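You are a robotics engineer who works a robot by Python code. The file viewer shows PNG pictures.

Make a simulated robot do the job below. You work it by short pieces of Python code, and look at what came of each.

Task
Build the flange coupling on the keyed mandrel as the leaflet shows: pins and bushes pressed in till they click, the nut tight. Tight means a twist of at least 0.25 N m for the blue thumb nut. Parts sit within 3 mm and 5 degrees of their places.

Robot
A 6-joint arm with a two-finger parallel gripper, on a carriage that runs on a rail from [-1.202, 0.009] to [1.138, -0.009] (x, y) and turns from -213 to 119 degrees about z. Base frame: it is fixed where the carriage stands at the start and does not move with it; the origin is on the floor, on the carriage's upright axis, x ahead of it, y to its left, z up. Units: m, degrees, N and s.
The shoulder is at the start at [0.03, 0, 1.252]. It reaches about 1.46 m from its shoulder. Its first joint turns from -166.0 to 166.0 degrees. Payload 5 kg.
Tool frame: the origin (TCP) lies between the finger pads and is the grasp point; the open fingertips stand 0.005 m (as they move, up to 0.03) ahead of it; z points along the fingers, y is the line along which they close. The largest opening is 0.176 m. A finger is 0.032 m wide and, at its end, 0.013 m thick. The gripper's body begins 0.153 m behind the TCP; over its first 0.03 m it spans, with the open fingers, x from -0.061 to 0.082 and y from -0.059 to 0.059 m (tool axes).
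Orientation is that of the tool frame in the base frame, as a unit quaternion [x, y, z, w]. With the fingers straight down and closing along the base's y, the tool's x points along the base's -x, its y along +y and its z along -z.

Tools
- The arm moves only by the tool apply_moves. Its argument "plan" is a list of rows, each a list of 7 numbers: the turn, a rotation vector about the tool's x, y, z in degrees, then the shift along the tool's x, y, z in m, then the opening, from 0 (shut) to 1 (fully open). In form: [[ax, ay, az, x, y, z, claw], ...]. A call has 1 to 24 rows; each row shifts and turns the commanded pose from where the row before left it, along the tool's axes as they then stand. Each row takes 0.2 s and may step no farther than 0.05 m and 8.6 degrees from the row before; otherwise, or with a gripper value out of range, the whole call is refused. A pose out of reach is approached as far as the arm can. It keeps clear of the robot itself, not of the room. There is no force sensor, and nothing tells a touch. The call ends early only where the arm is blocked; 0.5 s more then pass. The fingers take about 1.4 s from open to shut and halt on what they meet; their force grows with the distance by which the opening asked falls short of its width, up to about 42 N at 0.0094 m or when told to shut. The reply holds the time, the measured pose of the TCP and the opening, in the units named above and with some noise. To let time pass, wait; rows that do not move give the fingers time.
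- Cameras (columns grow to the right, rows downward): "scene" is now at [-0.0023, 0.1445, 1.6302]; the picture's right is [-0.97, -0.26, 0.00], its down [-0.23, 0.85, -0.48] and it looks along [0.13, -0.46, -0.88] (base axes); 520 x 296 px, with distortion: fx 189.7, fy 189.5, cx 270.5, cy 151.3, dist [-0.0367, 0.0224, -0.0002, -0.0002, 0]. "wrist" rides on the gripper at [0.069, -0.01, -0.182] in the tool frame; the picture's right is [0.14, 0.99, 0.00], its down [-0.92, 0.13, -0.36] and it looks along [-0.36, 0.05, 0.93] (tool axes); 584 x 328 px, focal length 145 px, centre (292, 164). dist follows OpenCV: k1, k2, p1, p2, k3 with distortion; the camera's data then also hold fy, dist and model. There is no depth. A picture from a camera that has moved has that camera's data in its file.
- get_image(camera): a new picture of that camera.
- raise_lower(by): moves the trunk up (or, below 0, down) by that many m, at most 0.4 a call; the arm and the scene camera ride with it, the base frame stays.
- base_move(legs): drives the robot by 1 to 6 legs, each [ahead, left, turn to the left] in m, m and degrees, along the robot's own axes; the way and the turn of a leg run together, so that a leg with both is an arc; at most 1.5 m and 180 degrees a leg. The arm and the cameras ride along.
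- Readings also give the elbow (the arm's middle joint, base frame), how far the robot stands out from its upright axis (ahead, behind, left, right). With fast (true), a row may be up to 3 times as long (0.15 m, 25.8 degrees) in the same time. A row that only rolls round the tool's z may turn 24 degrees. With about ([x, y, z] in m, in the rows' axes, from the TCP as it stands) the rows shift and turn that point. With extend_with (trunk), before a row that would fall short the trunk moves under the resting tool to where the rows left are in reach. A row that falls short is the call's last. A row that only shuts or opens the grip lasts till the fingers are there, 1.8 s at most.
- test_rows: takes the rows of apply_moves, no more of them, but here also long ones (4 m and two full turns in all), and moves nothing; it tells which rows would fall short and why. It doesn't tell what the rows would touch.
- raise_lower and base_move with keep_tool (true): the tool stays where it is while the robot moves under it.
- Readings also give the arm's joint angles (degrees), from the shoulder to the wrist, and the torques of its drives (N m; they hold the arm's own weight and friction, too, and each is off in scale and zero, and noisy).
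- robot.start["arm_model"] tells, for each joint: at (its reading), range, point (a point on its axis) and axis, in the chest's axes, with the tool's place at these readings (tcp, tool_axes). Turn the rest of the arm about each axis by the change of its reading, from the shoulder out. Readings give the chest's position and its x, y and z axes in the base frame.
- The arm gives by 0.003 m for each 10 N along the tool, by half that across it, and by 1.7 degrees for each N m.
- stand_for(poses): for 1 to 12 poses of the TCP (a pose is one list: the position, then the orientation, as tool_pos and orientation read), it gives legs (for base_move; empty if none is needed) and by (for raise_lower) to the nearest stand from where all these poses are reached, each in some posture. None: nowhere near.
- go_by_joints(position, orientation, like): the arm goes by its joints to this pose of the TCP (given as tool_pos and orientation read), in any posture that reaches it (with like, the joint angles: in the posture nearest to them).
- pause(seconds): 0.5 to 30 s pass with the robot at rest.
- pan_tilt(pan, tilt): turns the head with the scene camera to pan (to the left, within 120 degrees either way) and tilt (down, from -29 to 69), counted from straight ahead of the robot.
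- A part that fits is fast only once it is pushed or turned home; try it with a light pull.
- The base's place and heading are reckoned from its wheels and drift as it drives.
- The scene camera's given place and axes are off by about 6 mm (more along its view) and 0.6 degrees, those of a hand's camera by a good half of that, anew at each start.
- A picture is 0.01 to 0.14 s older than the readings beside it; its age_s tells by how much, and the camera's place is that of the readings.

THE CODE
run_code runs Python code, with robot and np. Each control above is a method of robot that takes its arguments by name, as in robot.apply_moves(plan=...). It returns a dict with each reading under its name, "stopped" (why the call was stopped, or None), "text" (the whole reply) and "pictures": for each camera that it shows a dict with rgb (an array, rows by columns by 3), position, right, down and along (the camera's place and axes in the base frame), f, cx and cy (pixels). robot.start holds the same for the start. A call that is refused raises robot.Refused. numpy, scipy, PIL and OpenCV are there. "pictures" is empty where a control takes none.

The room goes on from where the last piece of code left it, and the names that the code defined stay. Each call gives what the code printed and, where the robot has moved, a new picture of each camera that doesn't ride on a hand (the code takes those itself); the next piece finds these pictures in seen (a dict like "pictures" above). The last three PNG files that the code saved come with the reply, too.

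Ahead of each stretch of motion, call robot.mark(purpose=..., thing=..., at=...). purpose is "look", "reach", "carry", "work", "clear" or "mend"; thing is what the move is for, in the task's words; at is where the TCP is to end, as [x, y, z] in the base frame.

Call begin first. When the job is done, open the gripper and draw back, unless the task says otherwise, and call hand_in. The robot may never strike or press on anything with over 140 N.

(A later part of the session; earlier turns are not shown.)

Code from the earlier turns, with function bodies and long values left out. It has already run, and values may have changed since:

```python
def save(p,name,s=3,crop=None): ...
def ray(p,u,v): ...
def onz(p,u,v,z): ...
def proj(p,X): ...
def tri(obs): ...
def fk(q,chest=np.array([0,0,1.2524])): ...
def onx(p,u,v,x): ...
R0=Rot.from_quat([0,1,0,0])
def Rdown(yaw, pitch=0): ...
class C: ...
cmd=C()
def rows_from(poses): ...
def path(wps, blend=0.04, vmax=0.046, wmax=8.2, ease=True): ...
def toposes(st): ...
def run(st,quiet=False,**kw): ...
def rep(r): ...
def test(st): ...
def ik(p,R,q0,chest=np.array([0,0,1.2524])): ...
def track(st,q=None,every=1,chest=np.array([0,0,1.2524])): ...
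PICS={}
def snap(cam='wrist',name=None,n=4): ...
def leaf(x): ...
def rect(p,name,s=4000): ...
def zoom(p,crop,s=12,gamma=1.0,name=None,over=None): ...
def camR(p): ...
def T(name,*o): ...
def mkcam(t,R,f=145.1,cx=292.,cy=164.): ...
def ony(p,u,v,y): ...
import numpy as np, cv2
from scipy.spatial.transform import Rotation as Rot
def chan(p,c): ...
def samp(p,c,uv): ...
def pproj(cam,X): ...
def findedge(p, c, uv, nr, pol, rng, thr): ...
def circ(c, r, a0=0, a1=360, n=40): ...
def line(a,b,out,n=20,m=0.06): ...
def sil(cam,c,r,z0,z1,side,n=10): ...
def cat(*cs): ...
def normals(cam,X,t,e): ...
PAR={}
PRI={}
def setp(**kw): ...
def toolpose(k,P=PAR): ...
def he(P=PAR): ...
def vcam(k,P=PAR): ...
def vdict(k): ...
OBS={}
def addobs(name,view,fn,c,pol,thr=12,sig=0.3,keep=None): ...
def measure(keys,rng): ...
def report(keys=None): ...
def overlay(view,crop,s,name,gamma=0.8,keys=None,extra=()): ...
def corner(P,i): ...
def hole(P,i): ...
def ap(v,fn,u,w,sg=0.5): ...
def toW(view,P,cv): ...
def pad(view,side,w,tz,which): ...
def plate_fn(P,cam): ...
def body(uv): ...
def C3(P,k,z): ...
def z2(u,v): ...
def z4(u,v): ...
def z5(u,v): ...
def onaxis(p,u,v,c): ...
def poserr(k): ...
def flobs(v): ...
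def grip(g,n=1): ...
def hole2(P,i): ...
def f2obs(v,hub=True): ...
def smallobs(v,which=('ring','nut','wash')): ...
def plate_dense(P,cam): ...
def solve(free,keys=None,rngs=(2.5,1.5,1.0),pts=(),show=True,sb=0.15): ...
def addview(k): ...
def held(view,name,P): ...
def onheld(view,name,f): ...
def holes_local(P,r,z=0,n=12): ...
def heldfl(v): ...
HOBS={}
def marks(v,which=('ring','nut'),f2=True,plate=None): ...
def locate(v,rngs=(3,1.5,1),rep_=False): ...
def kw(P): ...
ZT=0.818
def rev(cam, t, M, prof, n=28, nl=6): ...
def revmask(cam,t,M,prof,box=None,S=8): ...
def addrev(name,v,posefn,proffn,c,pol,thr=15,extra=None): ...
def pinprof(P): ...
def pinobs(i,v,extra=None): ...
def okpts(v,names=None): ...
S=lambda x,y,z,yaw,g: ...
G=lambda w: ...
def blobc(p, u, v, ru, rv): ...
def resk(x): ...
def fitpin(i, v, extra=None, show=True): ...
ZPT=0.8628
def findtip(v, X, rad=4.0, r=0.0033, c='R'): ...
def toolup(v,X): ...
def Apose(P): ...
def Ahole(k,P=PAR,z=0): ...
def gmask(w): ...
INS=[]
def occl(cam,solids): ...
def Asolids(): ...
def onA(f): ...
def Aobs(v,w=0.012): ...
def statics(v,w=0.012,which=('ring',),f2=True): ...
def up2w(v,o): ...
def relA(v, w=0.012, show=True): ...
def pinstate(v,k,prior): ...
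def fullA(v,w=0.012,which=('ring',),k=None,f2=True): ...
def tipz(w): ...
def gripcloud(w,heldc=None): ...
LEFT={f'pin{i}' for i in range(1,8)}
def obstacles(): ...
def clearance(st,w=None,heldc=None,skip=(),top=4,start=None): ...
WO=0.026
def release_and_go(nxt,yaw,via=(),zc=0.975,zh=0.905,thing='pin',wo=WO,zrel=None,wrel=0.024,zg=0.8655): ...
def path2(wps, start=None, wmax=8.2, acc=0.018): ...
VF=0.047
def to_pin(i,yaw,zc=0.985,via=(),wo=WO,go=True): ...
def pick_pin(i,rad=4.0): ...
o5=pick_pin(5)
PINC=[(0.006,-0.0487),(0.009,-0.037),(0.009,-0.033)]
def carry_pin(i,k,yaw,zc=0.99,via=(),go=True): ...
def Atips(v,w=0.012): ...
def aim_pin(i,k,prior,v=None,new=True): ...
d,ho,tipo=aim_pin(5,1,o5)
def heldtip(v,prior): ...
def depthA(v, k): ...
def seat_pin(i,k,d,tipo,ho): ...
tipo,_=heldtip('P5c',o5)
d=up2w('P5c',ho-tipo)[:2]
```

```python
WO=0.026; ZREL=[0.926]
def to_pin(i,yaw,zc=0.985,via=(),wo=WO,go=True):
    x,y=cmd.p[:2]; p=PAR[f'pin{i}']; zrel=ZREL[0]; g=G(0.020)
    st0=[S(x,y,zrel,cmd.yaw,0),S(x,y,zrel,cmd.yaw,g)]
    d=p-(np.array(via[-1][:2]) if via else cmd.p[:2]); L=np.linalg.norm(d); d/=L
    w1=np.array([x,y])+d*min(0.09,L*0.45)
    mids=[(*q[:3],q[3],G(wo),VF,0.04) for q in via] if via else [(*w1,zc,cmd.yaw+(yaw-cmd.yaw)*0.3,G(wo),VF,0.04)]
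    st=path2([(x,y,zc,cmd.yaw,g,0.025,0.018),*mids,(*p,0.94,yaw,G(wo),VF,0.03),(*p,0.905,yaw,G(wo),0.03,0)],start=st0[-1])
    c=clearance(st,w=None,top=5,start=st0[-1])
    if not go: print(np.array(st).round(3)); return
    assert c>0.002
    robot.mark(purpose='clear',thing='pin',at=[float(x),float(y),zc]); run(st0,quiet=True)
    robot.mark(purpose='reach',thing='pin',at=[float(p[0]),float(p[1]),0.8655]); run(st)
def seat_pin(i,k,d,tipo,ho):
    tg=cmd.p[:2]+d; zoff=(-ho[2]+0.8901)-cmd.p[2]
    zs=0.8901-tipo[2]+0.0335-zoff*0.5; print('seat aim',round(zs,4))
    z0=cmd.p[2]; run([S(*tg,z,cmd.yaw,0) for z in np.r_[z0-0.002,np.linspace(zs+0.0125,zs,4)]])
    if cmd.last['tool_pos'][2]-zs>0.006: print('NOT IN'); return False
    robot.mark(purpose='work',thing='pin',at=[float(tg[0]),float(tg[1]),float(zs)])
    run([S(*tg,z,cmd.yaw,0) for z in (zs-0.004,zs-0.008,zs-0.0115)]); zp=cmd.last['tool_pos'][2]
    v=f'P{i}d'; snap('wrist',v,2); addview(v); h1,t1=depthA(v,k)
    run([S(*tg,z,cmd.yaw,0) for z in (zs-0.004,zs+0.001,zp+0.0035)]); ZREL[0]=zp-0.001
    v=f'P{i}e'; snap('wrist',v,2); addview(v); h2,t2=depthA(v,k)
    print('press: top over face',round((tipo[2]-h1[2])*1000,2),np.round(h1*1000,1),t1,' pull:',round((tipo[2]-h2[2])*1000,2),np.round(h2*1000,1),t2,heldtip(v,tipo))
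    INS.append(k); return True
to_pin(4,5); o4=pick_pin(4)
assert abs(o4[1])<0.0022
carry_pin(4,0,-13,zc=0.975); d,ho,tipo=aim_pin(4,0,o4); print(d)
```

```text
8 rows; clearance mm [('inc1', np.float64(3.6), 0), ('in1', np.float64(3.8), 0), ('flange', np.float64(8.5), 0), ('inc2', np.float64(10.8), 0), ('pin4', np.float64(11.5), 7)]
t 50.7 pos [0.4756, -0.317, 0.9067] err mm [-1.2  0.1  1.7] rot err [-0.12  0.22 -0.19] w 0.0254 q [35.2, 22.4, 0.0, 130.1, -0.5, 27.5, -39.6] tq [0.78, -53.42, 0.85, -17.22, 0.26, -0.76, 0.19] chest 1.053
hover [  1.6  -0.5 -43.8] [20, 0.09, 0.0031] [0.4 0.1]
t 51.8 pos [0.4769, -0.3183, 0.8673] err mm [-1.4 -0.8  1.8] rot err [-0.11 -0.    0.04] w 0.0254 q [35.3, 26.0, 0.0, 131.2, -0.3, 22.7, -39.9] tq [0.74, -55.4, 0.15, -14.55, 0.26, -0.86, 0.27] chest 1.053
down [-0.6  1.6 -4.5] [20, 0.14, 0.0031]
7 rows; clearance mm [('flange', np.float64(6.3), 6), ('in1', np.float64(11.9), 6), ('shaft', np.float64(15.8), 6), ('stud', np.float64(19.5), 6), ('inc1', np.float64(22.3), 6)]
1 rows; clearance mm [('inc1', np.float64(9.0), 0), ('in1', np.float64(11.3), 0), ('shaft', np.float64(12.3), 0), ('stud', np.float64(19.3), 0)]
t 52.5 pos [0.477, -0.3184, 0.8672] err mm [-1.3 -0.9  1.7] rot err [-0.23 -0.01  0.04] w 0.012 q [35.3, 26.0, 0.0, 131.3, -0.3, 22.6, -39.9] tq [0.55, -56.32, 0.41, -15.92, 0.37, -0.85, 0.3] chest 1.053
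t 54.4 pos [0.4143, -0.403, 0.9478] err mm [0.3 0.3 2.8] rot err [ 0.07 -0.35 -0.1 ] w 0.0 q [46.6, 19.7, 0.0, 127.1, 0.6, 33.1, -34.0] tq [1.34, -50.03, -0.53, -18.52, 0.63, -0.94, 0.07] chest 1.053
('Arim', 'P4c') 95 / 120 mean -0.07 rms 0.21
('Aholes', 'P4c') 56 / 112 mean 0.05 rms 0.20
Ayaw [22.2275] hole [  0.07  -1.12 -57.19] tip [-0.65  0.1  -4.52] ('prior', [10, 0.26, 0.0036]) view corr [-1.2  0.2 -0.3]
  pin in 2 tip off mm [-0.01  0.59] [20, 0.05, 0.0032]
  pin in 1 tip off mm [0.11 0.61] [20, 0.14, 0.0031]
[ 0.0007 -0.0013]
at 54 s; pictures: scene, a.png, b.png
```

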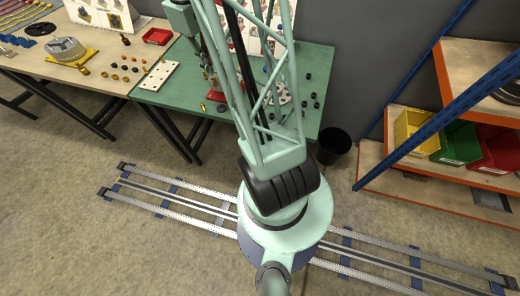

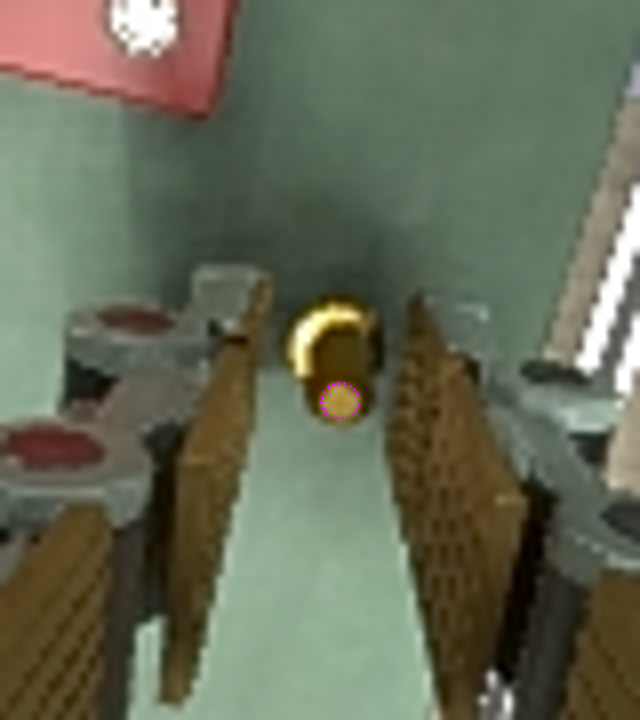

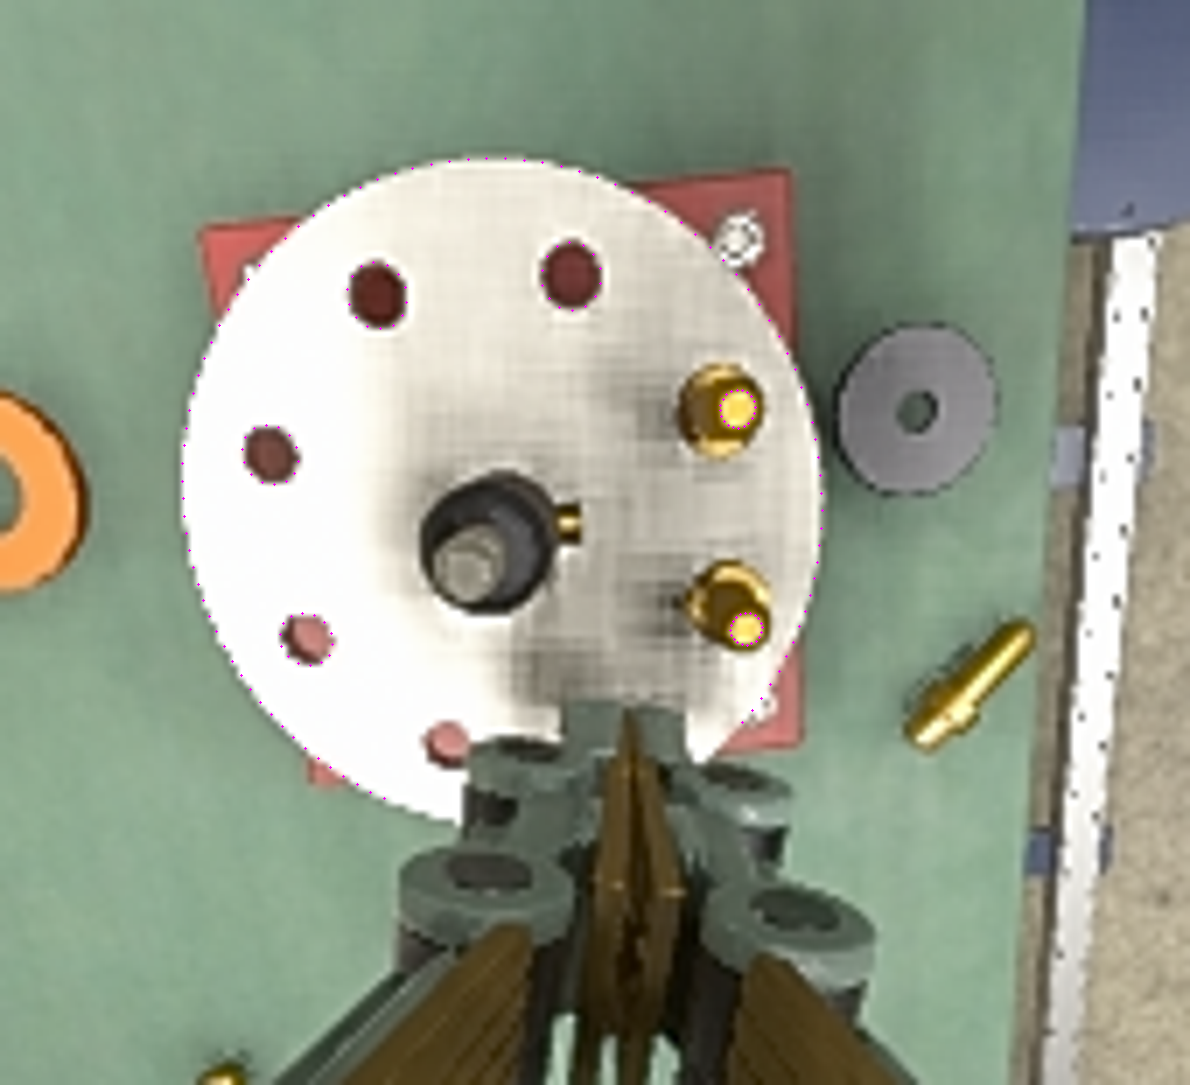

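```python
v='P4c'; Dv=vdict(v)
ft=onz(Dv,205+918/7,45+740/7,ZT+0.0105); tp=onz(Dv,205+1026/7,45+629/7,ZT+0.0055); print(ft,tp,np.linalg.norm(ft-tp))
setp(lp=ft[:2],lyaw=np.degrees(np.arctan2(*(tp-ft)[1::-1])),ltilt=6.5,lz=ZT+0.0108)
PRI['ltilt']=(np.array([6.5]),1.0); PRI['lz']=(np.array([ZT+0.0108]),0.0005)
def lpose(P):
    return np.array([*P['lp'],P['lz'][0]]),(Rot.from_euler('z',P['lyaw'][0],degrees=True)*Rot.from_euler('y',90+P['ltilt'][0],degrees=True)).as_matrix()
PAR['pn']=np.array([0.0058,0.011,0.009,0.016,0.006,0.045,0.005,0.0036])
addrev('lying',v,lpose,pinprof,'B',1,20); OBS[('lying',v)]['sb']=0.4
solve(['lp','lyaw'],[('lying',v)]); report([('lying',v)])
zoom(PICS[v],(320,120,370,165),20,0.8,'a.png',okpts(v,'lying')); HOBS[('lying',v)]=OBS.pop(('lying',v))
print('edge',onz(Dv,205+1043/7,45+600/7,ZT),onz(Dv,205+1030/7,45+820/7,ZT))
save(PICS[v],'b.png',3)
De=vdict('P8e'); D8=vdict('W8'); D0=vdict('W0')
for nm,(u,w) in dict(b8=(1176,514),b7=(1249,511),b6=(1356,463),b5=(1406,377),b4=(1489,370),b3=(1505,275),b1=(1552,8)).items(): print(nm,onz(De,u/3,w/3,0.843))
for nm,(u,w) in dict(b8=(1201,268),b7=(1264,194),b6=(1320,65)).items(): print(nm,onz(D8,u/3,w/3,0.843))
```

```text
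[ 0.4421 -0.3135  0.8285] [ 0.4125 -0.2811  0.8235] 0.04411197315244564
lp [0.44265, -0.3139] +- [0.00017, 0.00017]
lyaw [133.07253] +- [0.48596]
('lying', 'P4c') 78 / 248 mean -0.27 rms 0.37
edge [ 0.4055 -0.2745  0.818 ] [ 0.4755 -0.2742  0.818 ]
b8 [ 0.1355 -0.3268  0.843 ]
b7 [ 0.0852 -0.3316  0.843 ]
b6 [ 0.0261 -0.3696  0.843 ]
b5 [ 0.0198 -0.4261  0.843 ]
b4 [-0.0296 -0.4328  0.843 ]
b3 [-0.0095 -0.4848  0.843 ]
b1 [ 0.0335 -0.5985  0.843 ]
b8 [ 0.1337 -0.3263  0.843 ]
b7 [ 0.08  -0.334  0.843]
b6 [ 0.0211 -0.3702  0.843 ]
at 54 s; pictures: a.png, b.png
```

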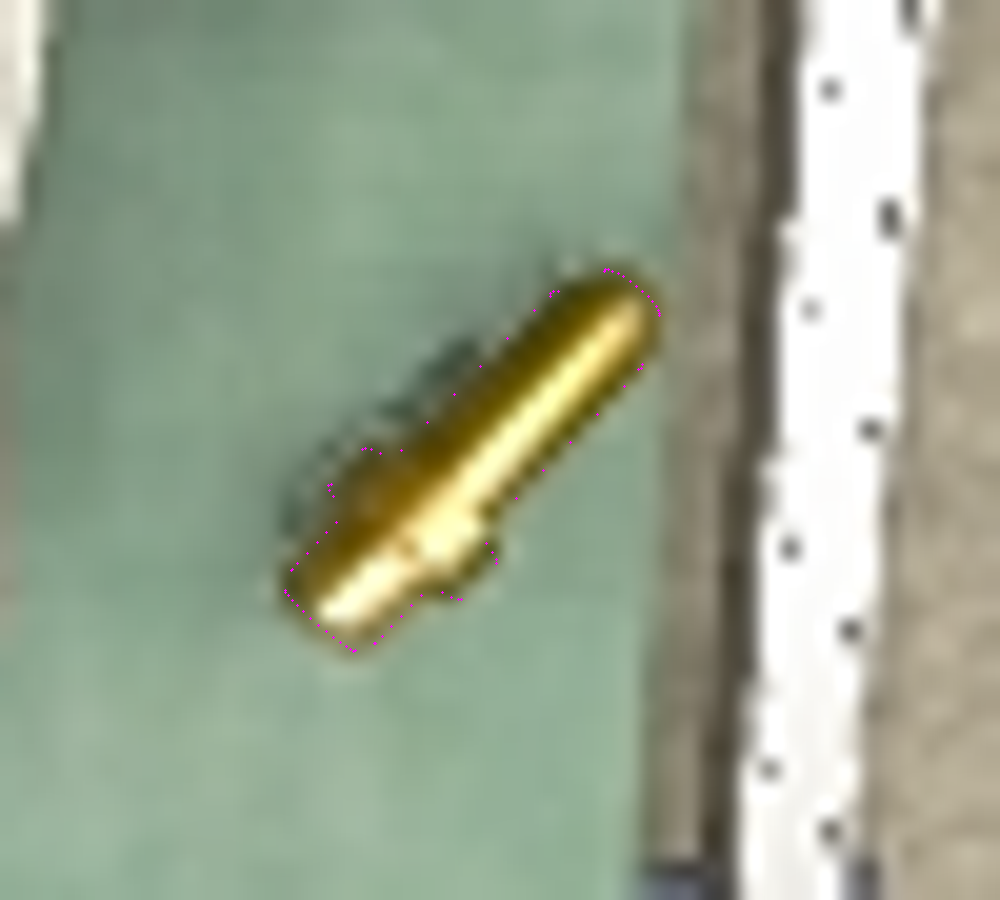

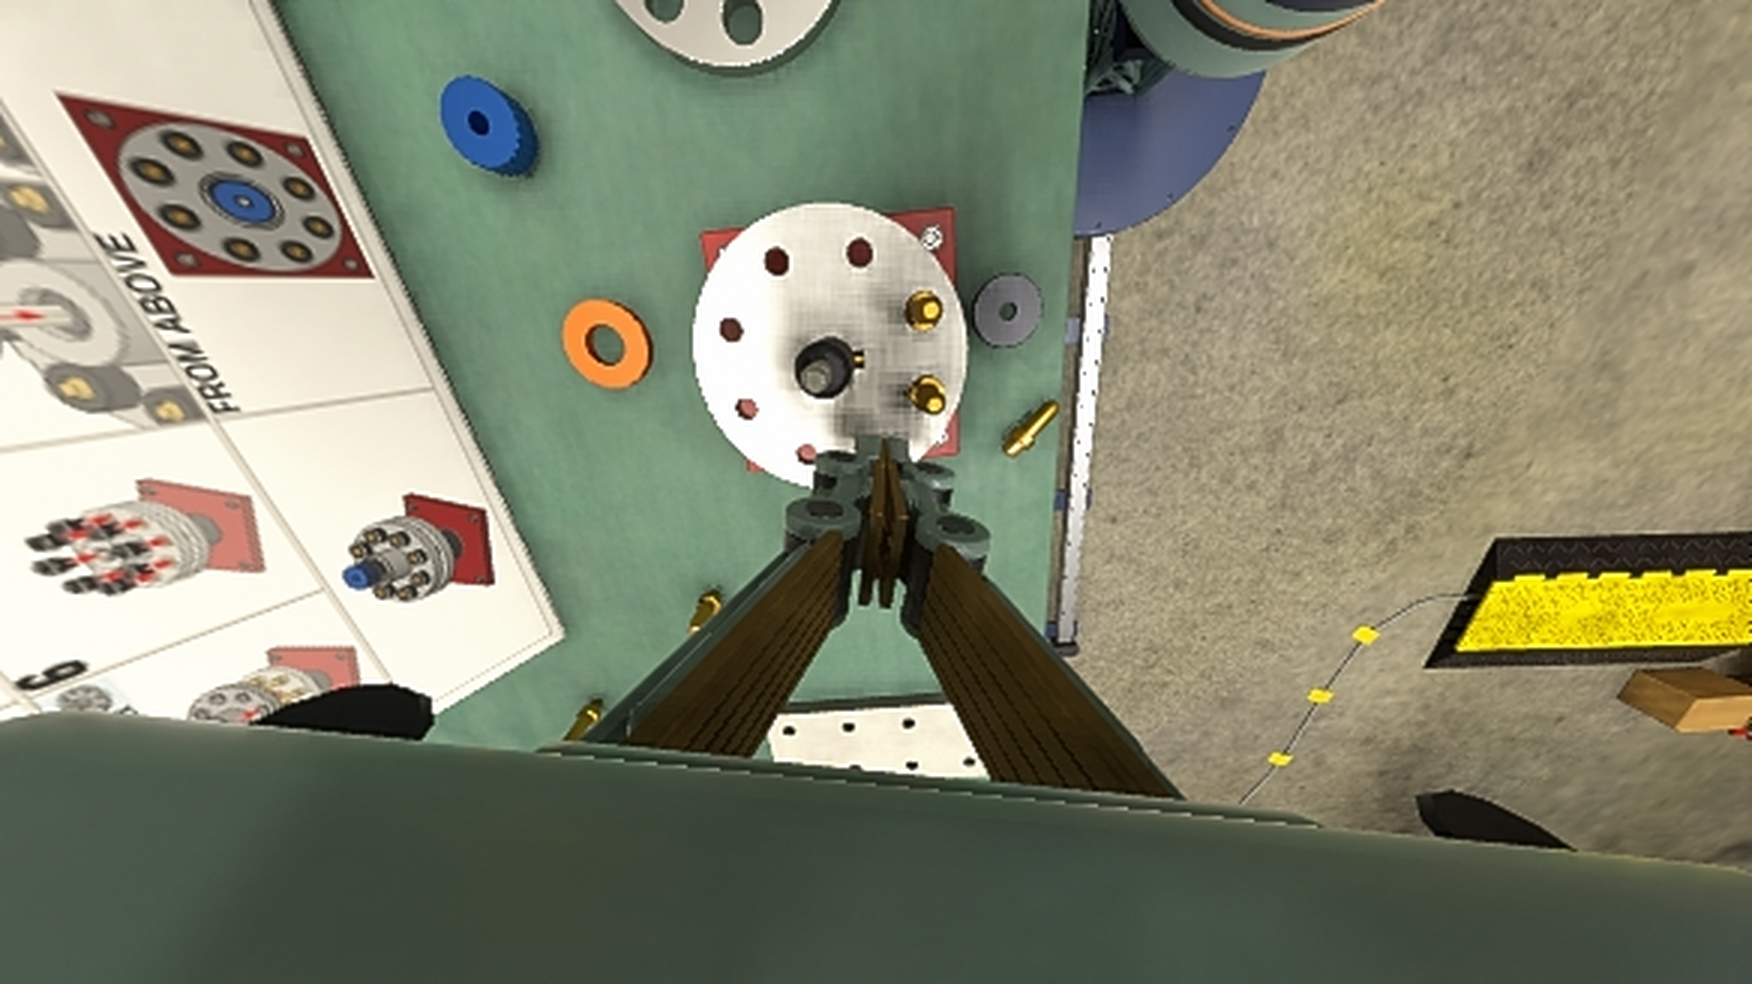

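```python
for bx in (-0.27,):
  ch=np.array([bx,0,1.0527])
  for nm,(y0,p0_,y1,p1_,k) in dict(o1h0=(-47,48,22,-48.5,0),o1h7=(-47,48,-23,-48.5,7)).items():
    print(nm)
    Pp=np.array([0.405,-0.275,0.85]); h=Ahole(k); a=np.radians(y1); Pq=h+np.array([0.02*np.cos(a),0.02*np.sin(a),0.05])
    sts=[np.array([*(Pp+[0,0,0.1]),y0,p0_*f,0]) for f in np.linspace(0,1,5)]+[np.array([*Pp,y0,p0_,0])]+[np.array([*(Pp+(Pq-Pp)*f+[0,0,0.1*np.sin(np.pi*f)]),y0+(y1-y0)*f,p0_+(p1_-p0_)*f,0]) for f in np.linspace(0,1,9)]
    track(sts,[25,20,0,110,0,50,20],1,ch)
  for nm,P in dict(b6=(0.021,-0.37,0.86),b4=(-0.03,-0.433,0.86),b7=(0.08,-0.334,0.86),ring=(0.347,-0.574,0.85)).items(): print(nm,np.round(ik(np.array(P),Rdown(-45),[45,20,0,110,0,50,0],ch)[0],0))
```

```text
o1h0
0 [  0.405  -0.275   0.95  -47.      0.      0.   ] [ 23.  29. 109.  -0.  42.  24.] 0.0
1 [  0.405  -0.275   0.95  -47.     12.      0.   ] [ 21.  25. 117. -12.  27.  36.] 0.0
2 [  0.405  -0.275   0.95  -47.     24.      0.   ] [ 18.  23. 125. -49.  15.  75.] 0.0
3 [  0.405  -0.275   0.95  -47.     36.      0.   ] [  14.   23.  133. -112.   20.  141.] 0.0
4 [  0.405  -0.275   0.95  -47.     48.      0.   ] [  11.   26.  140. -134.   37.  166.] 0.0
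5 [  0.405  -0.275   0.85  -47.     48.      0.   ] [  11.   37.  141. -143.   47.  179.] 0.0
6 [  0.405  -0.275   0.85  -47.     48.      0.   ] [  11.   37.  141. -143.   47.  179.] 0.0
7 [  0.408  -0.29    0.9   -38.375  35.938   0.   ] [  19.   28.  135. -146.   21.  164.] 0.0
8 [  0.412  -0.305   0.943 -29.75   23.875   0.   ] [  24.   24.  125. -198.   -8.  203.] 0.0
9 [  0.415  -0.32    0.976 -21.125  11.812   0.   ] [  27.   25.  113. -178.  -30.  173.] 0.0
10 [  0.419  -0.336   0.995 -12.5    -0.25    0.   ] [  27.   29.  102. -180.  -50.  166.] 0.0
11 [  0.422  -0.351   0.999  -3.875 -12.312   0.   ] [  26.   35.   91. -185.  -66.  161.] 0.0
12 [  0.426  -0.366   0.988   4.75  -24.375   0.   ] [  24.   41.   82. -192.  -78.  156.] 0.0
13 [  0.429  -0.381   0.967  13.375 -36.438   0.   ] [  21.   47.   76. -200.  -88.  152.] 0.0
14 [  0.433  -0.396   0.94   22.    -48.5     0.   ] [  19.   53.   73. -209.  -94.  148.] 0.0
o1h7
0 [  0.405  -0.275   0.95  -47.      0.      0.   ] [ 23.  29. 109.  -0.  42.  24.] 0.0
1 [  0.405  -0.275   0.95  -47.     12.      0.   ] [ 21.  25. 117. -12.  27.  36.] 0.0
2 [  0.405  -0.275   0.95  -47.     24.      0.   ] [ 18.  23. 125. -49.  15.  75.] 0.0
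3 [  0.405  -0.275   0.95  -47.     36.      0.   ] [  14.   23.  133. -112.   20.  141.] 0.0
4 [  0.405  -0.275   0.95  -47.     48.      0.   ] [  11.   26.  140. -134.   37.  166.] 0.0
5 [  0.405  -0.275   0.85  -47.     48.      0.   ] [  11.   37.  141. -143.   47.  179.] 0.0
6 [  0.405  -0.275   0.85  -47.     48.      0.   ] [  11.   37.  141. -143.   47.  179.] 0.0
7 [  0.408  -0.297   0.9   -44.     35.938   0.   ] [  18.   28.  134. -134.   21.  158.] 0.0
8 [  0.412  -0.319   0.943 -41.     23.875   0.   ] [ 23.  25. 124. -40.  11.  56.] 0.0
9 [  0.415  -0.341   0.976 -38.     11.812   0.   ] [ 26.  26. 112.  -5.  31.  15.] 0.0
10 [  0.419  -0.363   0.995 -35.     -0.25    0.   ] [ 29.  30. 100.   0.  51.   6.] 0.0
11 [  0.422  -0.385   0.999 -32.    -12.312   0.   ] [30. 36. 88.  0. 68.  1.] 0.0
12 [  0.425  -0.407   0.988 -29.    -24.375   0.   ] [31. 44. 75. -1. 85. -2.] 0.0
13 [  0.429  -0.429   0.967 -26.    -36.438   0.   ] [ 31.  54.  63.  -3. 100.  -5.] 0.0
14 [  0.432  -0.451   0.94  -23.    -48.5     0.   ] [ 31.  64.  48.  -7. 116.  -9.] 0.0
b6 [ 55.  22.   0. 143.  -0.  15. -10.]
b4 [ 64.  24.   0. 139.  -0.  17. -19.]
b7 [ 46.  23.   0. 142.  -0.  16.  -1.]
ring [44. 42.  0. 95. -0. 42.  1.]
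at 54 s; pictures: none, as the robot has not moved
```

```python
def quant(st,g0):
    # opening changes only in steps of 4 mm or more
    st=[s.copy() for s in st]; gend=st[-1][5]; cur=g0
    for s in st:
        want=s[5]
        if abs(want-gend)<G(0.004): want=gend
        if abs(want-cur)>=G(0.0039): cur=want
        s[5]=cur
    return st
def to_pin(i,yaw,zc=0.985,via=(),wo=WO,go=True):
    x,y=cmd.p[:2]; p=PAR[f'pin{i}']; zrel=ZREL[0]; g=G(0.020)
    st0=[S(x,y,zrel,cmd.yaw,0),S(x,y,zrel,cmd.yaw,g)]
    d=p-(np.array(via[-1][:2]) if via else cmd.p[:2]); L=np.linalg.norm(d); d/=L
    w1=np.array([x,y])+d*min(0.09,L*0.45)
    mids=[(*q[:3],q[3],G(wo),VF,0.04) for q in via] if via else [(*w1,zc,cmd.yaw+(yaw-cmd.yaw)*0.3,G(wo),VF,0.04)]
    st=quant(path2([(x,y,zc,cmd.yaw,g,0.025,0.018),*mids,(*p,0.94,yaw,G(wo),VF,0.03),(*p,0.905,yaw,G(wo),0.03,0)],start=st0[-1]),g)
    c=clearance(st,w=None,top=5,start=st0[-1])
    if not go: print(np.array(st).round(3)); return
    assert c>0.002
    robot.mark(purpose='clear',thing='pin',at=[float(x),float(y),zc]); run(st0,quiet=True)
    robot.mark(purpose='reach',thing='pin',at=[float(p[0]),float(p[1]),0.8655]); run(st)
GC=G(0.006)
def close_pin(i,o):
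    v=f'P{i}b'; tg=cmd.p[:2].copy(); st=[]
    if np.hypot(*o[:2])>0.0008: tg=tg+up2w(v,[o[0],o[1],0])[:2]*0.9; st.append(S(*tg,cmd.p[2],cmd.yaw,cmd.g))
    st+=[S(*tg,cmd.p[2],cmd.yaw,G(0.017)),S(*tg,cmd.p[2],cmd.yaw,GC)]
    run(st); v=f'P{i}g'; B=snap('wrist',v,3); addview(v); X,*q=findtip(v,toolpose(v)[0]*[1,1,0]+[0,0,ZPT]); o=toolup(v,X); print('held',np.round(o*1000,1),q)
    zoom(B,(252,110,332,200),8,0.8,'a.png',B['okp']); assert 0.0105<cmd.last['gripper_width']<0.0135
    return o,q
def carry_pin(i,k,yaw,zc=0.99,via=(),go=True):
    h=Ahole(k); x,y=cmd.p[:2]; g=cmd.g
    d=h[:2]-cmd.p[:2]; L=np.linalg.norm(d); d/=L
    mids=[(*q[:3],q[3],g,VF,0.04) for q in via] if via else [(*(h[:2]-d*min(0.11,L*0.6)),zc,yaw+(cmd.yaw-yaw)*0.2,g,VF,0.05)]
    st=path2([(x,y,0.925,cmd.yaw,g,0.025,0.03),*mids,(*h[:2],zc,yaw,g,0.04,0.018),(*h[:2],0.945,yaw,g,0.025,0)])
    for s in st: s[5]=g
    c=clearance(st,w=0.012,heldc=PINC,skip=(f'pin{i}',),top=5); clearance([S(*h[:2],0.9265,yaw,0)],w=0.020,skip=(f'pin{i}','flange'),start=st[-1])
    if not go: print(np.array(st).round(3)); return
    assert c>0.004
    LEFT.discard(f'pin{i}')
    robot.mark(purpose='carry',thing='pin',at=[float(h[0]),float(h[1]),0.927]); run(st); assert 0.0105<cmd.last['gripper_width']<0.0135
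def seat_pin(i,k,d,tipo,ho):
    tg=cmd.p[:2]+d; zoff=(-ho[2]+0.8901)-cmd.p[2]; g=cmd.g
    zs=0.8901-tipo[2]+0.0335-zoff*0.5; print('seat aim',round(zs,4))
    z0=cmd.p[2]; run([S(*tg,z,cmd.yaw,g) for z in np.r_[z0-0.002,np.linspace(zs+0.0125,zs,4)]])
    if cmd.last['tool_pos'][2]-zs>0.006: print('NOT IN'); return False
    robot.mark(purpose='work',thing='pin',at=[float(tg[0]),float(tg[1]),float(zs)])
    run([S(*tg,z,cmd.yaw,0) for z in (zs-0.001,zs-0.004,zs-0.008,zs-0.0115)]); zp=cmd.last['tool_pos'][2]
    v=f'P{i}d'; snap('wrist',v,2); addview(v); h1,t1=depthA(v,k)
    run([S(*tg,z,cmd.yaw,0) for z in (zs-0.004,zs+0.001,zp+0.0035)]); ZREL[0]=zp-0.001
    v=f'P{i}e'; snap('wrist',v,2); addview(v); h2,t2=depthA(v,k)
    print('press: top over face',round((tipo[2]-h1[2])*1000,2),np.round(h1*1000,1),t1,' pull:',round((tipo[2]-h2[2])*1000,2),np.round(h2*1000,1),t2,heldtip(v,tipo))
    INS.append(k); return True
p=PAR['pin3']; robot.mark(purpose='reach',thing='pin',at=[float(p[0]),float(p[1]),0.8655])
g=G(WO); st=path2([(*p,0.945,-40,g,0.035,0.03),(*p,0.905,-45,g,0.025,0)])
for s in st: s[5]=g
assert clearance(st,w=WO)>0.005
run(st); o3=pick_pin(3); o3,q=close_pin(3,o3)
```

```text
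7 rows; clearance mm [('pin3', np.float64(11.5), 6), ('in1', np.float64(13.4), 0), ('shaft', np.float64(15.7), 0), ('stud', np.float64(20.8), 0)]
t 56.2 pos [0.493, -0.4676, 0.9062] err mm [-1.2 -0.6  1.2] rot err [ 0.34  0.23 -0.13] w 0.026 q [45.3, 29.1, 0.0, 116.1, 0.1, 35.1, -0.4] tq [0.55, -64.18, 0.32, -18.79, 0.24, -0.78, 0.28] chest 1.053
hover [  0.2   0.6 -43.2] [18, 0.17, 0.0029] [ 0.2 -0.1]
t 57.3 pos [0.4934, -0.4666, 0.8656] err mm [-1.2 -0.2  0.1] rot err [ 0.15  0.06 -0.03] w 0.026 q [45.2, 31.8, 0.0, 117.6, 0.1, 30.7, -0.4] tq [1.25, -66.33, 0.15, -17.22, 0.31, -0.92, 0.23] chest 1.053
down [-0.  -0.2 -2.7] [14, 0.32, 0.0031]
t 58.2 pos [0.4934, -0.4667, 0.8659] err mm [-1.2 -0.3  0.4] rot err [ 0.04  0.11 -0.03] w 0.0119 q [45.2, 31.8, 0.0, 117.6, 0.1, 30.7, -0.4] tq [0.35, -65.54, -0.51, -17.32, 0.23, -0.91, 0.38] chest 1.053
held [-1.9 -4.2 -2.9] [4, 0.12, 0.0033]
at 58 s; pictures: scene, a.png
```

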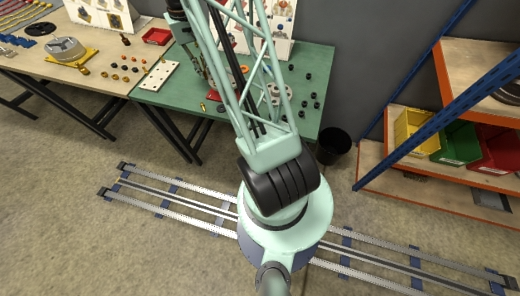

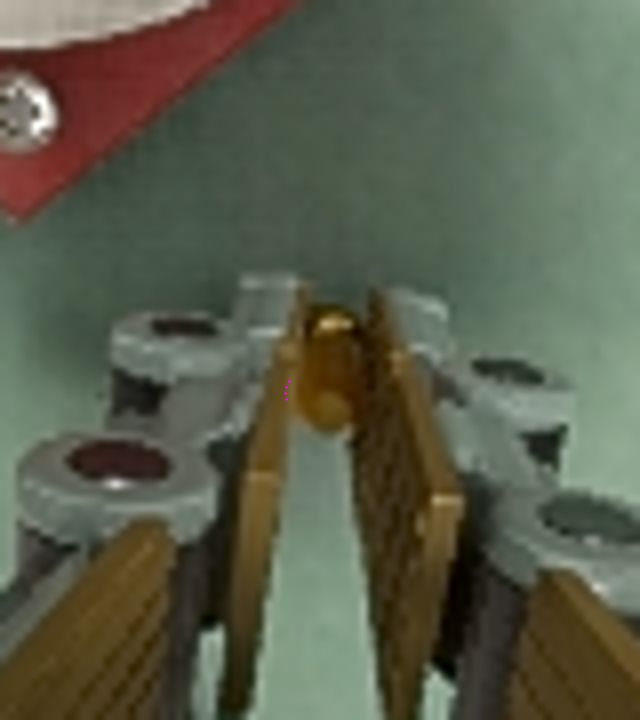

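```python
def outline_pin(v,o,closed):
    # o: prior of the tip in the tool-up frame; fits x (and y when the fingers are open)
    t,R=toolpose(v); U=(R*R0.inv()); M=U.as_matrix(); setp(_o=o[:2]); PRI['_o']=(np.array(o[:2]),np.array([0.002,0.002 if not closed else 0.0001]))
    pose=lambda P:(t+M@np.array([*P['_o'],o[2]-0.0448]),M)
    def ex(uv,X,cam):
        L=(X-t)@M
        return ((np.abs(L[:,1]-0.0005)<0.0036)&(L[:,2]>o[2]-0.008)) if closed else (L[:,2]>o[2]-0.025)
    addrev('_pin',v,pose,pinprof,'B',1,12,ex); k=('_pin',v); OBS[k]['sb']=0.01
    solve(['_o'],[k],(2,1.2,1),show=False); ob=OBS[k]; PICS[v]['okp']=okpts(v,'_pin'); OBS.pop(k)
    return np.array([*PAR['_o'],o[2]]),int(ob['ok'].sum()),round(float(np.sqrt((ob['_r']**2).mean())*.3),2)
for v,o,cl in [('P8b',[.0019,.0047,-.0034],0),('P8c',[-.0002,.0002,-.0038],0),('P5b',[-.0003,-.0001,-.0037],0),('P4b',[-.0006,.0016,-.0045],0),('P3b',[0,-.0002,-.0027],0),('P8d',[-.0002,.0001,-.0037],1),('P8e',[-.0001,.0001,-.0037],1),('P5c',[-.0003,.0001,-.0037],1),('P3g',[0,.0001,-.0029],1)]:
    r=outline_pin(v,np.array(o),cl); print(v,np.array(o)*1000,np.round(r[0]*1000,2),r[1:])
```

```text
P8b [ 1.9  4.7 -3.4] [ 2.66  5.08 -3.4 ] (19, 0.43)
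P8c [-0.2  0.2 -3.8] [ 0.77  0.22 -3.8 ] (19, 0.28)
P5b [-0.3 -0.1 -3.7] [ 0.16  0.17 -3.7 ] (19, 0.35)
P4b [-0.6  1.6 -4.5] [-0.29  1.68 -4.5 ] (19, 0.1)
P3b [ 0.  -0.2 -2.7] [ 0.65 -0.65 -2.7 ] (19, 0.24)
P8d [-0.2  0.1 -3.7] [ 0.91  0.1  -3.7 ] (6, 0.15)
P8e [-0.1  0.1 -3.7] [ 0.85  0.11 -3.7 ] (5, 0.45)
P5c [-0.3  0.1 -3.7] [-0.45  0.1  -3.7 ] (6, 0.08)
P3g [ 0.   0.1 -2.9] [ 0.52  0.1  -2.9 ] (6, 0.26)
at 58 s; pictures: none, as the robot has not moved
```

```python
def seepin(v,X,closed=False,rad=4.0):
    o0=toolup(v,X)
    try: Y,*q=findtip(v,X,rad); o=toolup(v,Y)
    except Exception: q=[0,9,0]; OBS.pop(('_tip',v),None)
    if q[0]>=18 and q[1]<0.25 and (not closed or abs(o[1])<0.001): return o,('tip',q)
    if closed: o0[1]=0.0001
    o,*q2=outline_pin(v,o0,closed); o[0]-=0.0006; return o,('outline',q2)
def pick_pin(i,rad=4.0):
    v=f'P{i}a'; snap('wrist',v,3); addview(v); o,q=seepin(v,np.array([*PAR[f'pin{i}'],ZPT]),rad=rad); X=toolpose(v)[0]+up2w(v,o); print('hover',np.round(o*1000,1),q,np.round((X[:2]-PAR[f'pin{i}'])*1000,1))
    assert np.hypot(*o[:2])<0.005 and np.linalg.norm(X[:2]-PAR[f'pin{i}'])<0.004
    tg=cmd.p[:2]+(X[:2]-toolpose(v)[0][:2]); g=cmd.g
    st=path2([(*tg,0.892,cmd.yaw,g,0.02,0.006),(*tg,0.8655,cmd.yaw,g,0.02,0)])
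    for s in st: s[5]=g
    run(st)
    v=f'P{i}b'; B=snap('wrist',v,3); addview(v); o,q=seepin(v,np.array([*X[:2],ZPT])); print('down',np.round(o*1000,1),q)
    zoom(B,(252,110,332,200),8,0.8,'a.png',B['okp']); assert np.hypot(*o[:2])<0.004; return o
def close_pin(i,o):
    v=f'P{i}b'; tg=cmd.p[:2].copy(); st=[]; pr=o.copy()
    if np.hypot(*o[:2])>0.0008: tg=tg+up2w(v,[o[0],o[1],0])[:2]*0.9; st.append(S(*tg,cmd.p[2],cmd.yaw,cmd.g)); pr[:2]*=0.2
    st+=[S(*tg,cmd.p[2],cmd.yaw,G(0.017)),S(*tg,cmd.p[2],cmd.yaw,GC)]
    run(st); v=f'P{i}g'; B=snap('wrist',v,3); addview(v); X=toolpose(v)[0]+up2w(v,pr); X[2]=ZPT; o,q=seepin(v,X,True,3.0); print('held',np.round(o*1000,1),q)
    if q[0]=='outline': o[0]=(o[0]+pr[0])/2
    zoom(B,(252,110,332,200),8,0.8,'c.png',B['okp']); assert 0.0105<cmd.last['gripper_width']<0.0135
    return o
o3=np.array([0,0.0001,-0.0028])
carry_pin(3,7,-58,zc=0.972); d,ho,tipo=aim_pin(3,7,o3); print(d)
```

```text
7 rows; clearance mm [('flange', np.float64(6.3), 6), ('shaft', np.float64(15.9), 6), ('stud', np.float64(19.7), 6), ('in1', np.float64(50.6), 6), ('inc1', np.float64(51.8), 6)]
1 rows; clearance mm [('shaft', np.float64(12.5), 0), ('stud', np.float64(19.5), 0), ('inc1', np.float64(47.6), 0), ('in1', np.float64(49.5), 0)]
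t 60.1 pos [0.4119, -0.4423, 0.9485] err mm [-2.   1.   3.5] rot err [0.01 0.26 0.1 ] w 0.0119 q [49.2, 21.5, 0.0, 123.6, -0.1, 35.0, 8.8] tq [0.56, -54.2, 0.24, -19.33, 0.34, -1.08, 0.25] chest 1.053
('Arim', 'P3c') 91 / 120 mean -0.09 rms 0.17
('Aholes', 'P3c') 56 / 112 mean -0.03 rms 0.13
Ayaw [22.4312] hole [  1.48   0.3  -57.86] tip [ 0.63 -0.01 -2.8 ] [20, 0.17, 0.003] view corr [ 0.4  1.3 -0. ]
  pin in 2 tip off mm [0.08 0.29] [20, 0.08, 0.0033]
  pin in 1 tip off mm [0.32 0.24] [20, 0.1, 0.0032]
[ 0.0005 -0.0006]
at 60 s; pictures: scene, b.png
```

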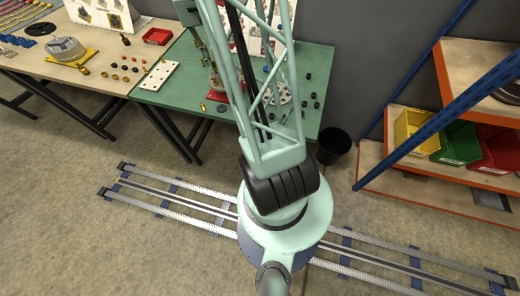

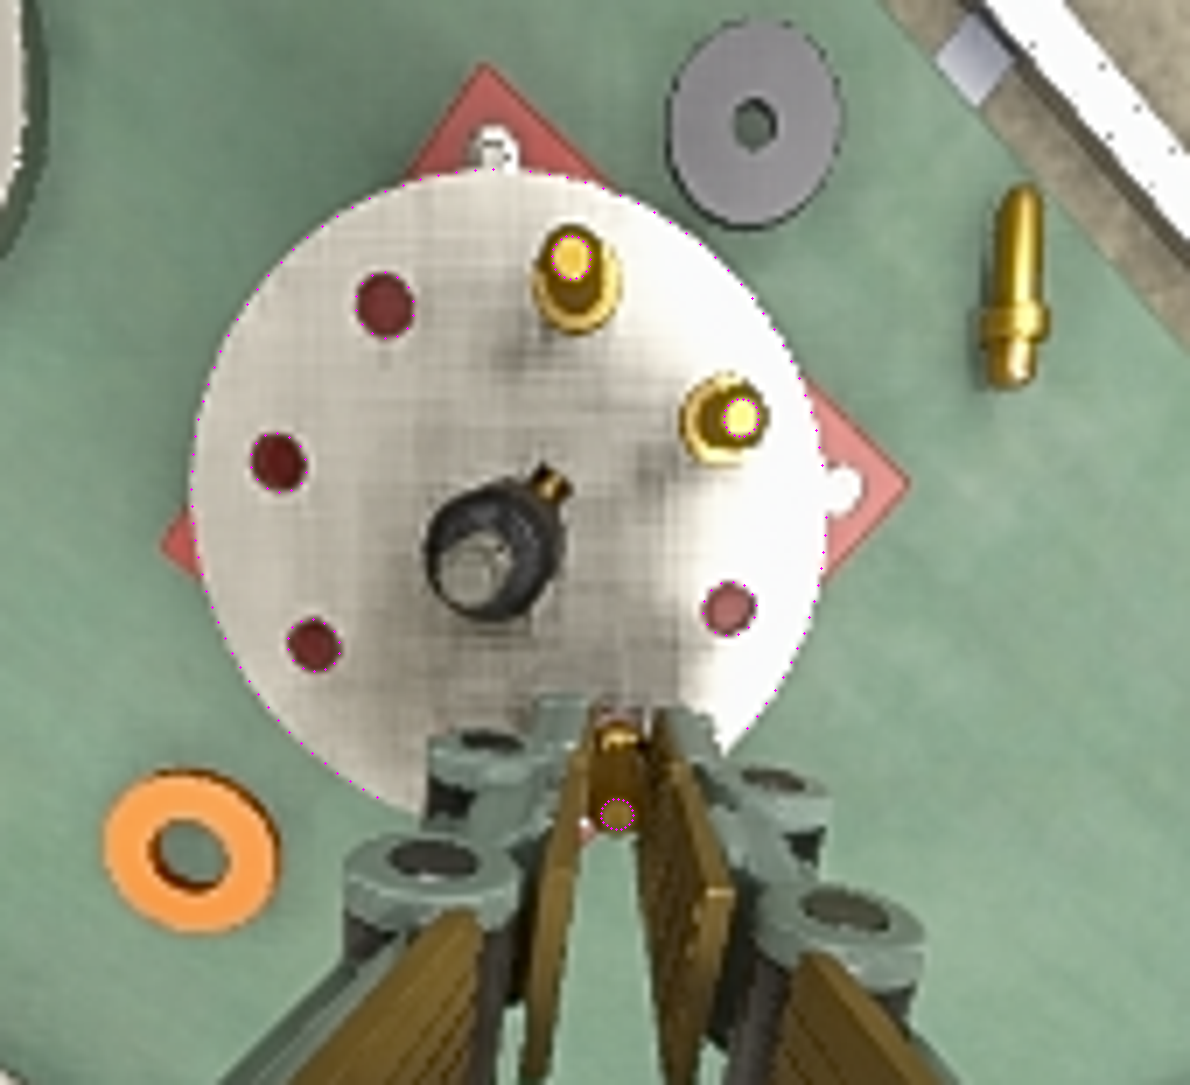

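```python
seat_pin(3,7,d*0.5,tipo,ho)
```

```text
seat aim 0.9249
t 61.5 pos [0.4142, -0.4433, 0.9293] err mm [0.  0.3 4.4] rot err [0.01 0.26 0.1 ] w 0.0119 q [49.0, 23.0, 0.0, 124.2, -0.3, 32.9, 9.1] tq [0.32, -49.57, -0.05, -17.15, 0.34, -1.38, 0.23] chest 1.053
t 62.7 pos [0.4129, -0.4443, 0.9256] err mm [-1.3 -0.7 12.2] rot err [-0.2   0.11  0.1 ] w 0.0115 q [49.0, 23.2, 0.0, 124.4, -0.4, 32.3, 9.2] tq [-0.98, -31.53, -0.33, -10.68, 0.61, -1.91, 0.18] chest 1.0536
t 63.6 pos [0.4144, -0.4434, 0.9289] err mm [ 0.2  0.2 -0.2] rot err [-0.08  0.57  0.1 ] w 0.0115 q [48.9, 23.1, 0.0, 124.2, -0.6, 33.1, 9.5] tq [-0.11, -61.94, -0.09, -21.94, 0.74, -1.93, 0.24] chest 1.0523
press: top over face 33.81 [  0.5   0.2 -36.6] [ 0.0127 -0.0529]  pull: 34.76 [  0.5   0.1 -37.6] [-0.5415 -0.5104] (array([ 0.0006,  0.0001, -0.0028]), ('prior', [12, 0.34, 0.0039]))
at 64 s; pictures: scene
```

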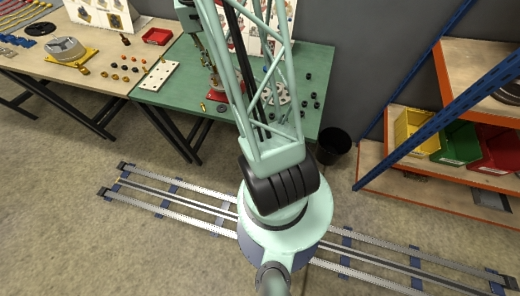

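```python
INS.remove(7)
for v in ('P3d','P3e'): fullA(v,which=('ring','nut','wash'),k=7)
INS.append(7); sv_=INS[:]; INS[:]=[2]
for v in ('P5d','P5e'): fullA(v,which=('ring','nut'),k=1)
INS[:]=sv_
```

```text
P3d tool [ 0.4141 -0.4431  0.9268] read [0.4129, -0.4443, 0.9256] A [ 0.3664 -0.4237] [0.8901] [22.5687] [ 0.0035 -0.0238] ('hole', array([ 0.4145, -0.4435,  0.8901]), array([  0.488 ,   0.1573, -36.6959]))
P3e tool [ 0.4143 -0.4422  0.9281] read [0.4144, -0.4434, 0.9289] A [ 0.3661 -0.4231] [0.8899] [22.9993] [-0.5659 -0.6008] ('hole', array([ 0.4143, -0.4426,  0.8906]), array([  0.5276,   0.0512, -37.5118]))
P5d tool [ 0.3866 -0.3743  0.9264] read [0.3877, -0.3735, 0.9267] A [ 0.3662 -0.4227] [0.89] [22.3518] [-0.9267 -0.1436] ('hole', array([ 0.3862, -0.3747,  0.8893]), array([ -0.6338,   0.0784, -37.1081]))
P5e tool [ 0.3861 -0.3754  0.9277] read [0.3865, -0.3743, 0.9288] A [ 0.3658 -0.4236] [0.8898] [22.6313] [ 0.3354 -0.3917] ('hole', array([ 0.3856, -0.3754,  0.8903]), array([ -0.6623,   0.0244, -37.4838]))
at 64 s; pictures: none, as the robot has not moved
```

```python
for j in (2,1):
    ob=[]
    for v in ('P5c','P4c','P3c','P3e'):
        if j==1 and v=='P5c': continue
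        X,*q=findtip(v,Ahole(j,z=0.0335),2.5); ob.append((vdict(v),*pproj(vcam(v),X)))
    print(j,tri(ob),Ahole(j))
PRI['pn']=(PAR['pn'].copy(),0.002); ks=[]
for v in ('P4c','P3c','P3e'):
    addrev('lying',v,lpose,pinprof,'B',1,20); OBS[('lying',v)]['sb']=0.4; ks.append(('lying',v))
solve(['lp','lyaw','lz','ltilt'],ks); solve(['lp','lyaw','lz','ltilt','pn'],ks,(1,1)); report(ks)
zoom(PICS['P3c'],(332,66,368,106),24,0.8,'a.png',okpts('P3c','lying'))
for k in ks: HOBS[k]=OBS.pop(k)
```

```text
2 (array([ 0.346 , -0.3748,  0.9252]), [0.0002, 0.0003, 0.0003, 0.0004]) [ 0.3456 -0.3753  0.8901]
1 (array([ 0.3854, -0.375 ,  0.9279]), [0.0001, 0.0006, 0.0006]) [ 0.3855 -0.375   0.8901]
lp [0.4426, -0.3145] +- [0.00015, 0.00018]
lyaw [132.60089] +- [0.35637]
lz [0.8291] +- [0.00047]
ltilt [6.84449] +- [0.67153]
lp [0.44272, -0.31424] +- [0.0002, 0.0002]
lyaw [132.08829] +- [0.44017]
lz [0.8287] +- [0.00048]
ltilt [7.56607] +- [0.93544]
pn [0.00513, 0.01099, 0.00791, 0.01622, 0.00501, 0.04526, 0.00476, 0.00301] +- [0.00026, 0.00022, 0.0003, 0.00033, 0.00025, 0.00042, 0.00036, 0.00032]
('lying', 'P4c') 79 / 248 mean -0.56 rms 0.59
('lying', 'P3c') 74 / 248 mean -0.59 rms 0.62
('lying', 'P3e') 65 / 248 mean -0.58 rms 0.64
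at 64 s; pictures: a.png
```

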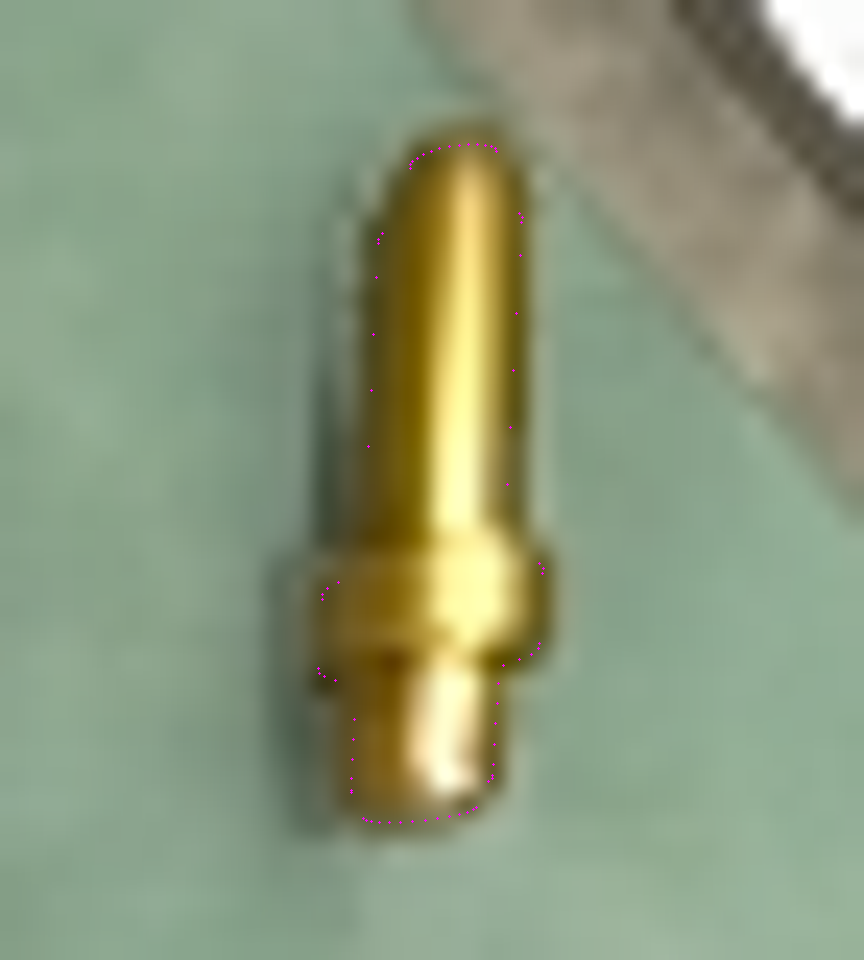

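```python
PAR['pn']=np.array([0.0058,0.011,0.009,0.016,0.006,0.045,0.005,0.0036])
_path2=path2
def path2(wps,start=None,wmax=8.2,acc=0.018,tail=0.0015):
    st=_path2(wps,start,wmax,acc)
    if tail and len(st)>1:
        # a short last row lets the arm settle
        a,b=st[-2],st[-1]; L=np.linalg.norm(b[:3]-a[:3])
        if L>3*tail: q=b+(a-b)*tail/L; q[5]=b[5]; st=st[:-1]+[q,b]
    return st
to_pin(7,-90,zc=0.975); o7=pick_pin(7); o7=close_pin(7,o7)
carry_pin(7,6,-103,zc=0.992,via=[(0.50,-0.48,0.992,-100)]); d,ho,tipo=aim_pin(7,6,o7); print(d)
```

```text
13 rows; clearance mm [('inc7', np.float64(2.4), 0), ('in7', np.float64(3.6), 0), ('flange', np.float64(7.3), 0), ('pin7', np.float64(11.5), 12), ('shaft', np.float64(12.9), 0)]
t 67.2 pos [0.7861, -0.4231, 0.9069] err mm [ 1.3 -0.2  1.9] rot err [0.08 0.24 0.16] w 0.0255 q [29.2, 42.7, 0.0, 86.2, -0.1, 51.4, 60.8] tq [0.93, -85.02, -0.11, -22.24, 0.33, -0.69, 0.12] chest 1.0525
hover [  0.2  -1.4 -43.3] ('outline', [12, 0.5]) [-0.4 -0.6]
t 68.3 pos [0.784, -0.4238, 0.8641] err mm [ 0.8 -0.7 -1.4] rot err [0.08 0.08 0.16] w 0.0255 q [29.4, 44.6, 0.0, 87.9, 0.0, 47.6, 60.5] tq [1.0, -87.31, 0.43, -21.66, 0.27, -0.77, 0.25] chest 1.0525
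down [-3.2  0.8 -1.7] ('outline', [10, 0.58])
t 69.3 pos [0.7839, -0.4221, 0.8659] err mm [ 0.  -1.9  0.4] rot err [-0.08  0.08 -0.  ] w 0.0119 q [29.2, 44.6, 0.0, 88.0, -0.1, 47.6, 60.7] tq [-0.65, -84.97, 0.01, -22.44, 0.21, -0.72, 0.35] chest 1.0525
held [ 0.7  0.1 -3. ] ('outline', [3, 0.17])
15 rows; clearance mm [('flange', np.float64(6.3), 14), ('in7', np.float64(12.0), 13), ('shaft', np.float64(15.9), 13), ('stud', np.float64(19.5), 13), ('inc7', np.float64(22.4), 14)]
1 rows; clearance mm [('inc7', np.float64(9.2), 0), ('in7', np.float64(11.5), 0), ('shaft', np.float64(12.3), 0), ('stud', np.float64(19.2), 0)]
t 72.6 pos [0.3859, -0.4699, 0.9454] err mm [-0.3  1.2  0.4] rot err [ 0.16 -0.02  0.18] w 0.0119 q [52.8, 22.0, 0.0, 123.3, 0.0, 34.7, 50.1] tq [-0.04, -55.53, 0.31, -18.94, 0.42, -0.78, 0.29] chest 1.0525
('Arim', 'P7c') 90 / 120 mean -0.01 rms 0.19
('Aholes', 'P7c') 42 / 112 mean 0.01 rms 0.15
Ayaw [23.1597] hole [  2.34  -0.58 -54.39] tip [ 1.88  0.16 -2.99] [18, 0.19, 0.0031] view corr [ 0.9  2.  -0.1]
  pin in 2 tip off mm [-0.34  0.2 ] [20, 0.1, 0.0032]
  pin in 1 tip off mm [-0.15  0.26] [20, 0.11, 0.0033]
  pin in 7 tip off mm [-0.23 -0.55] [20, 0.09, 0.003]
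[-0.0008 -0.0003]
at 73 s; pictures: scene, a.png, c.png, b.png
```

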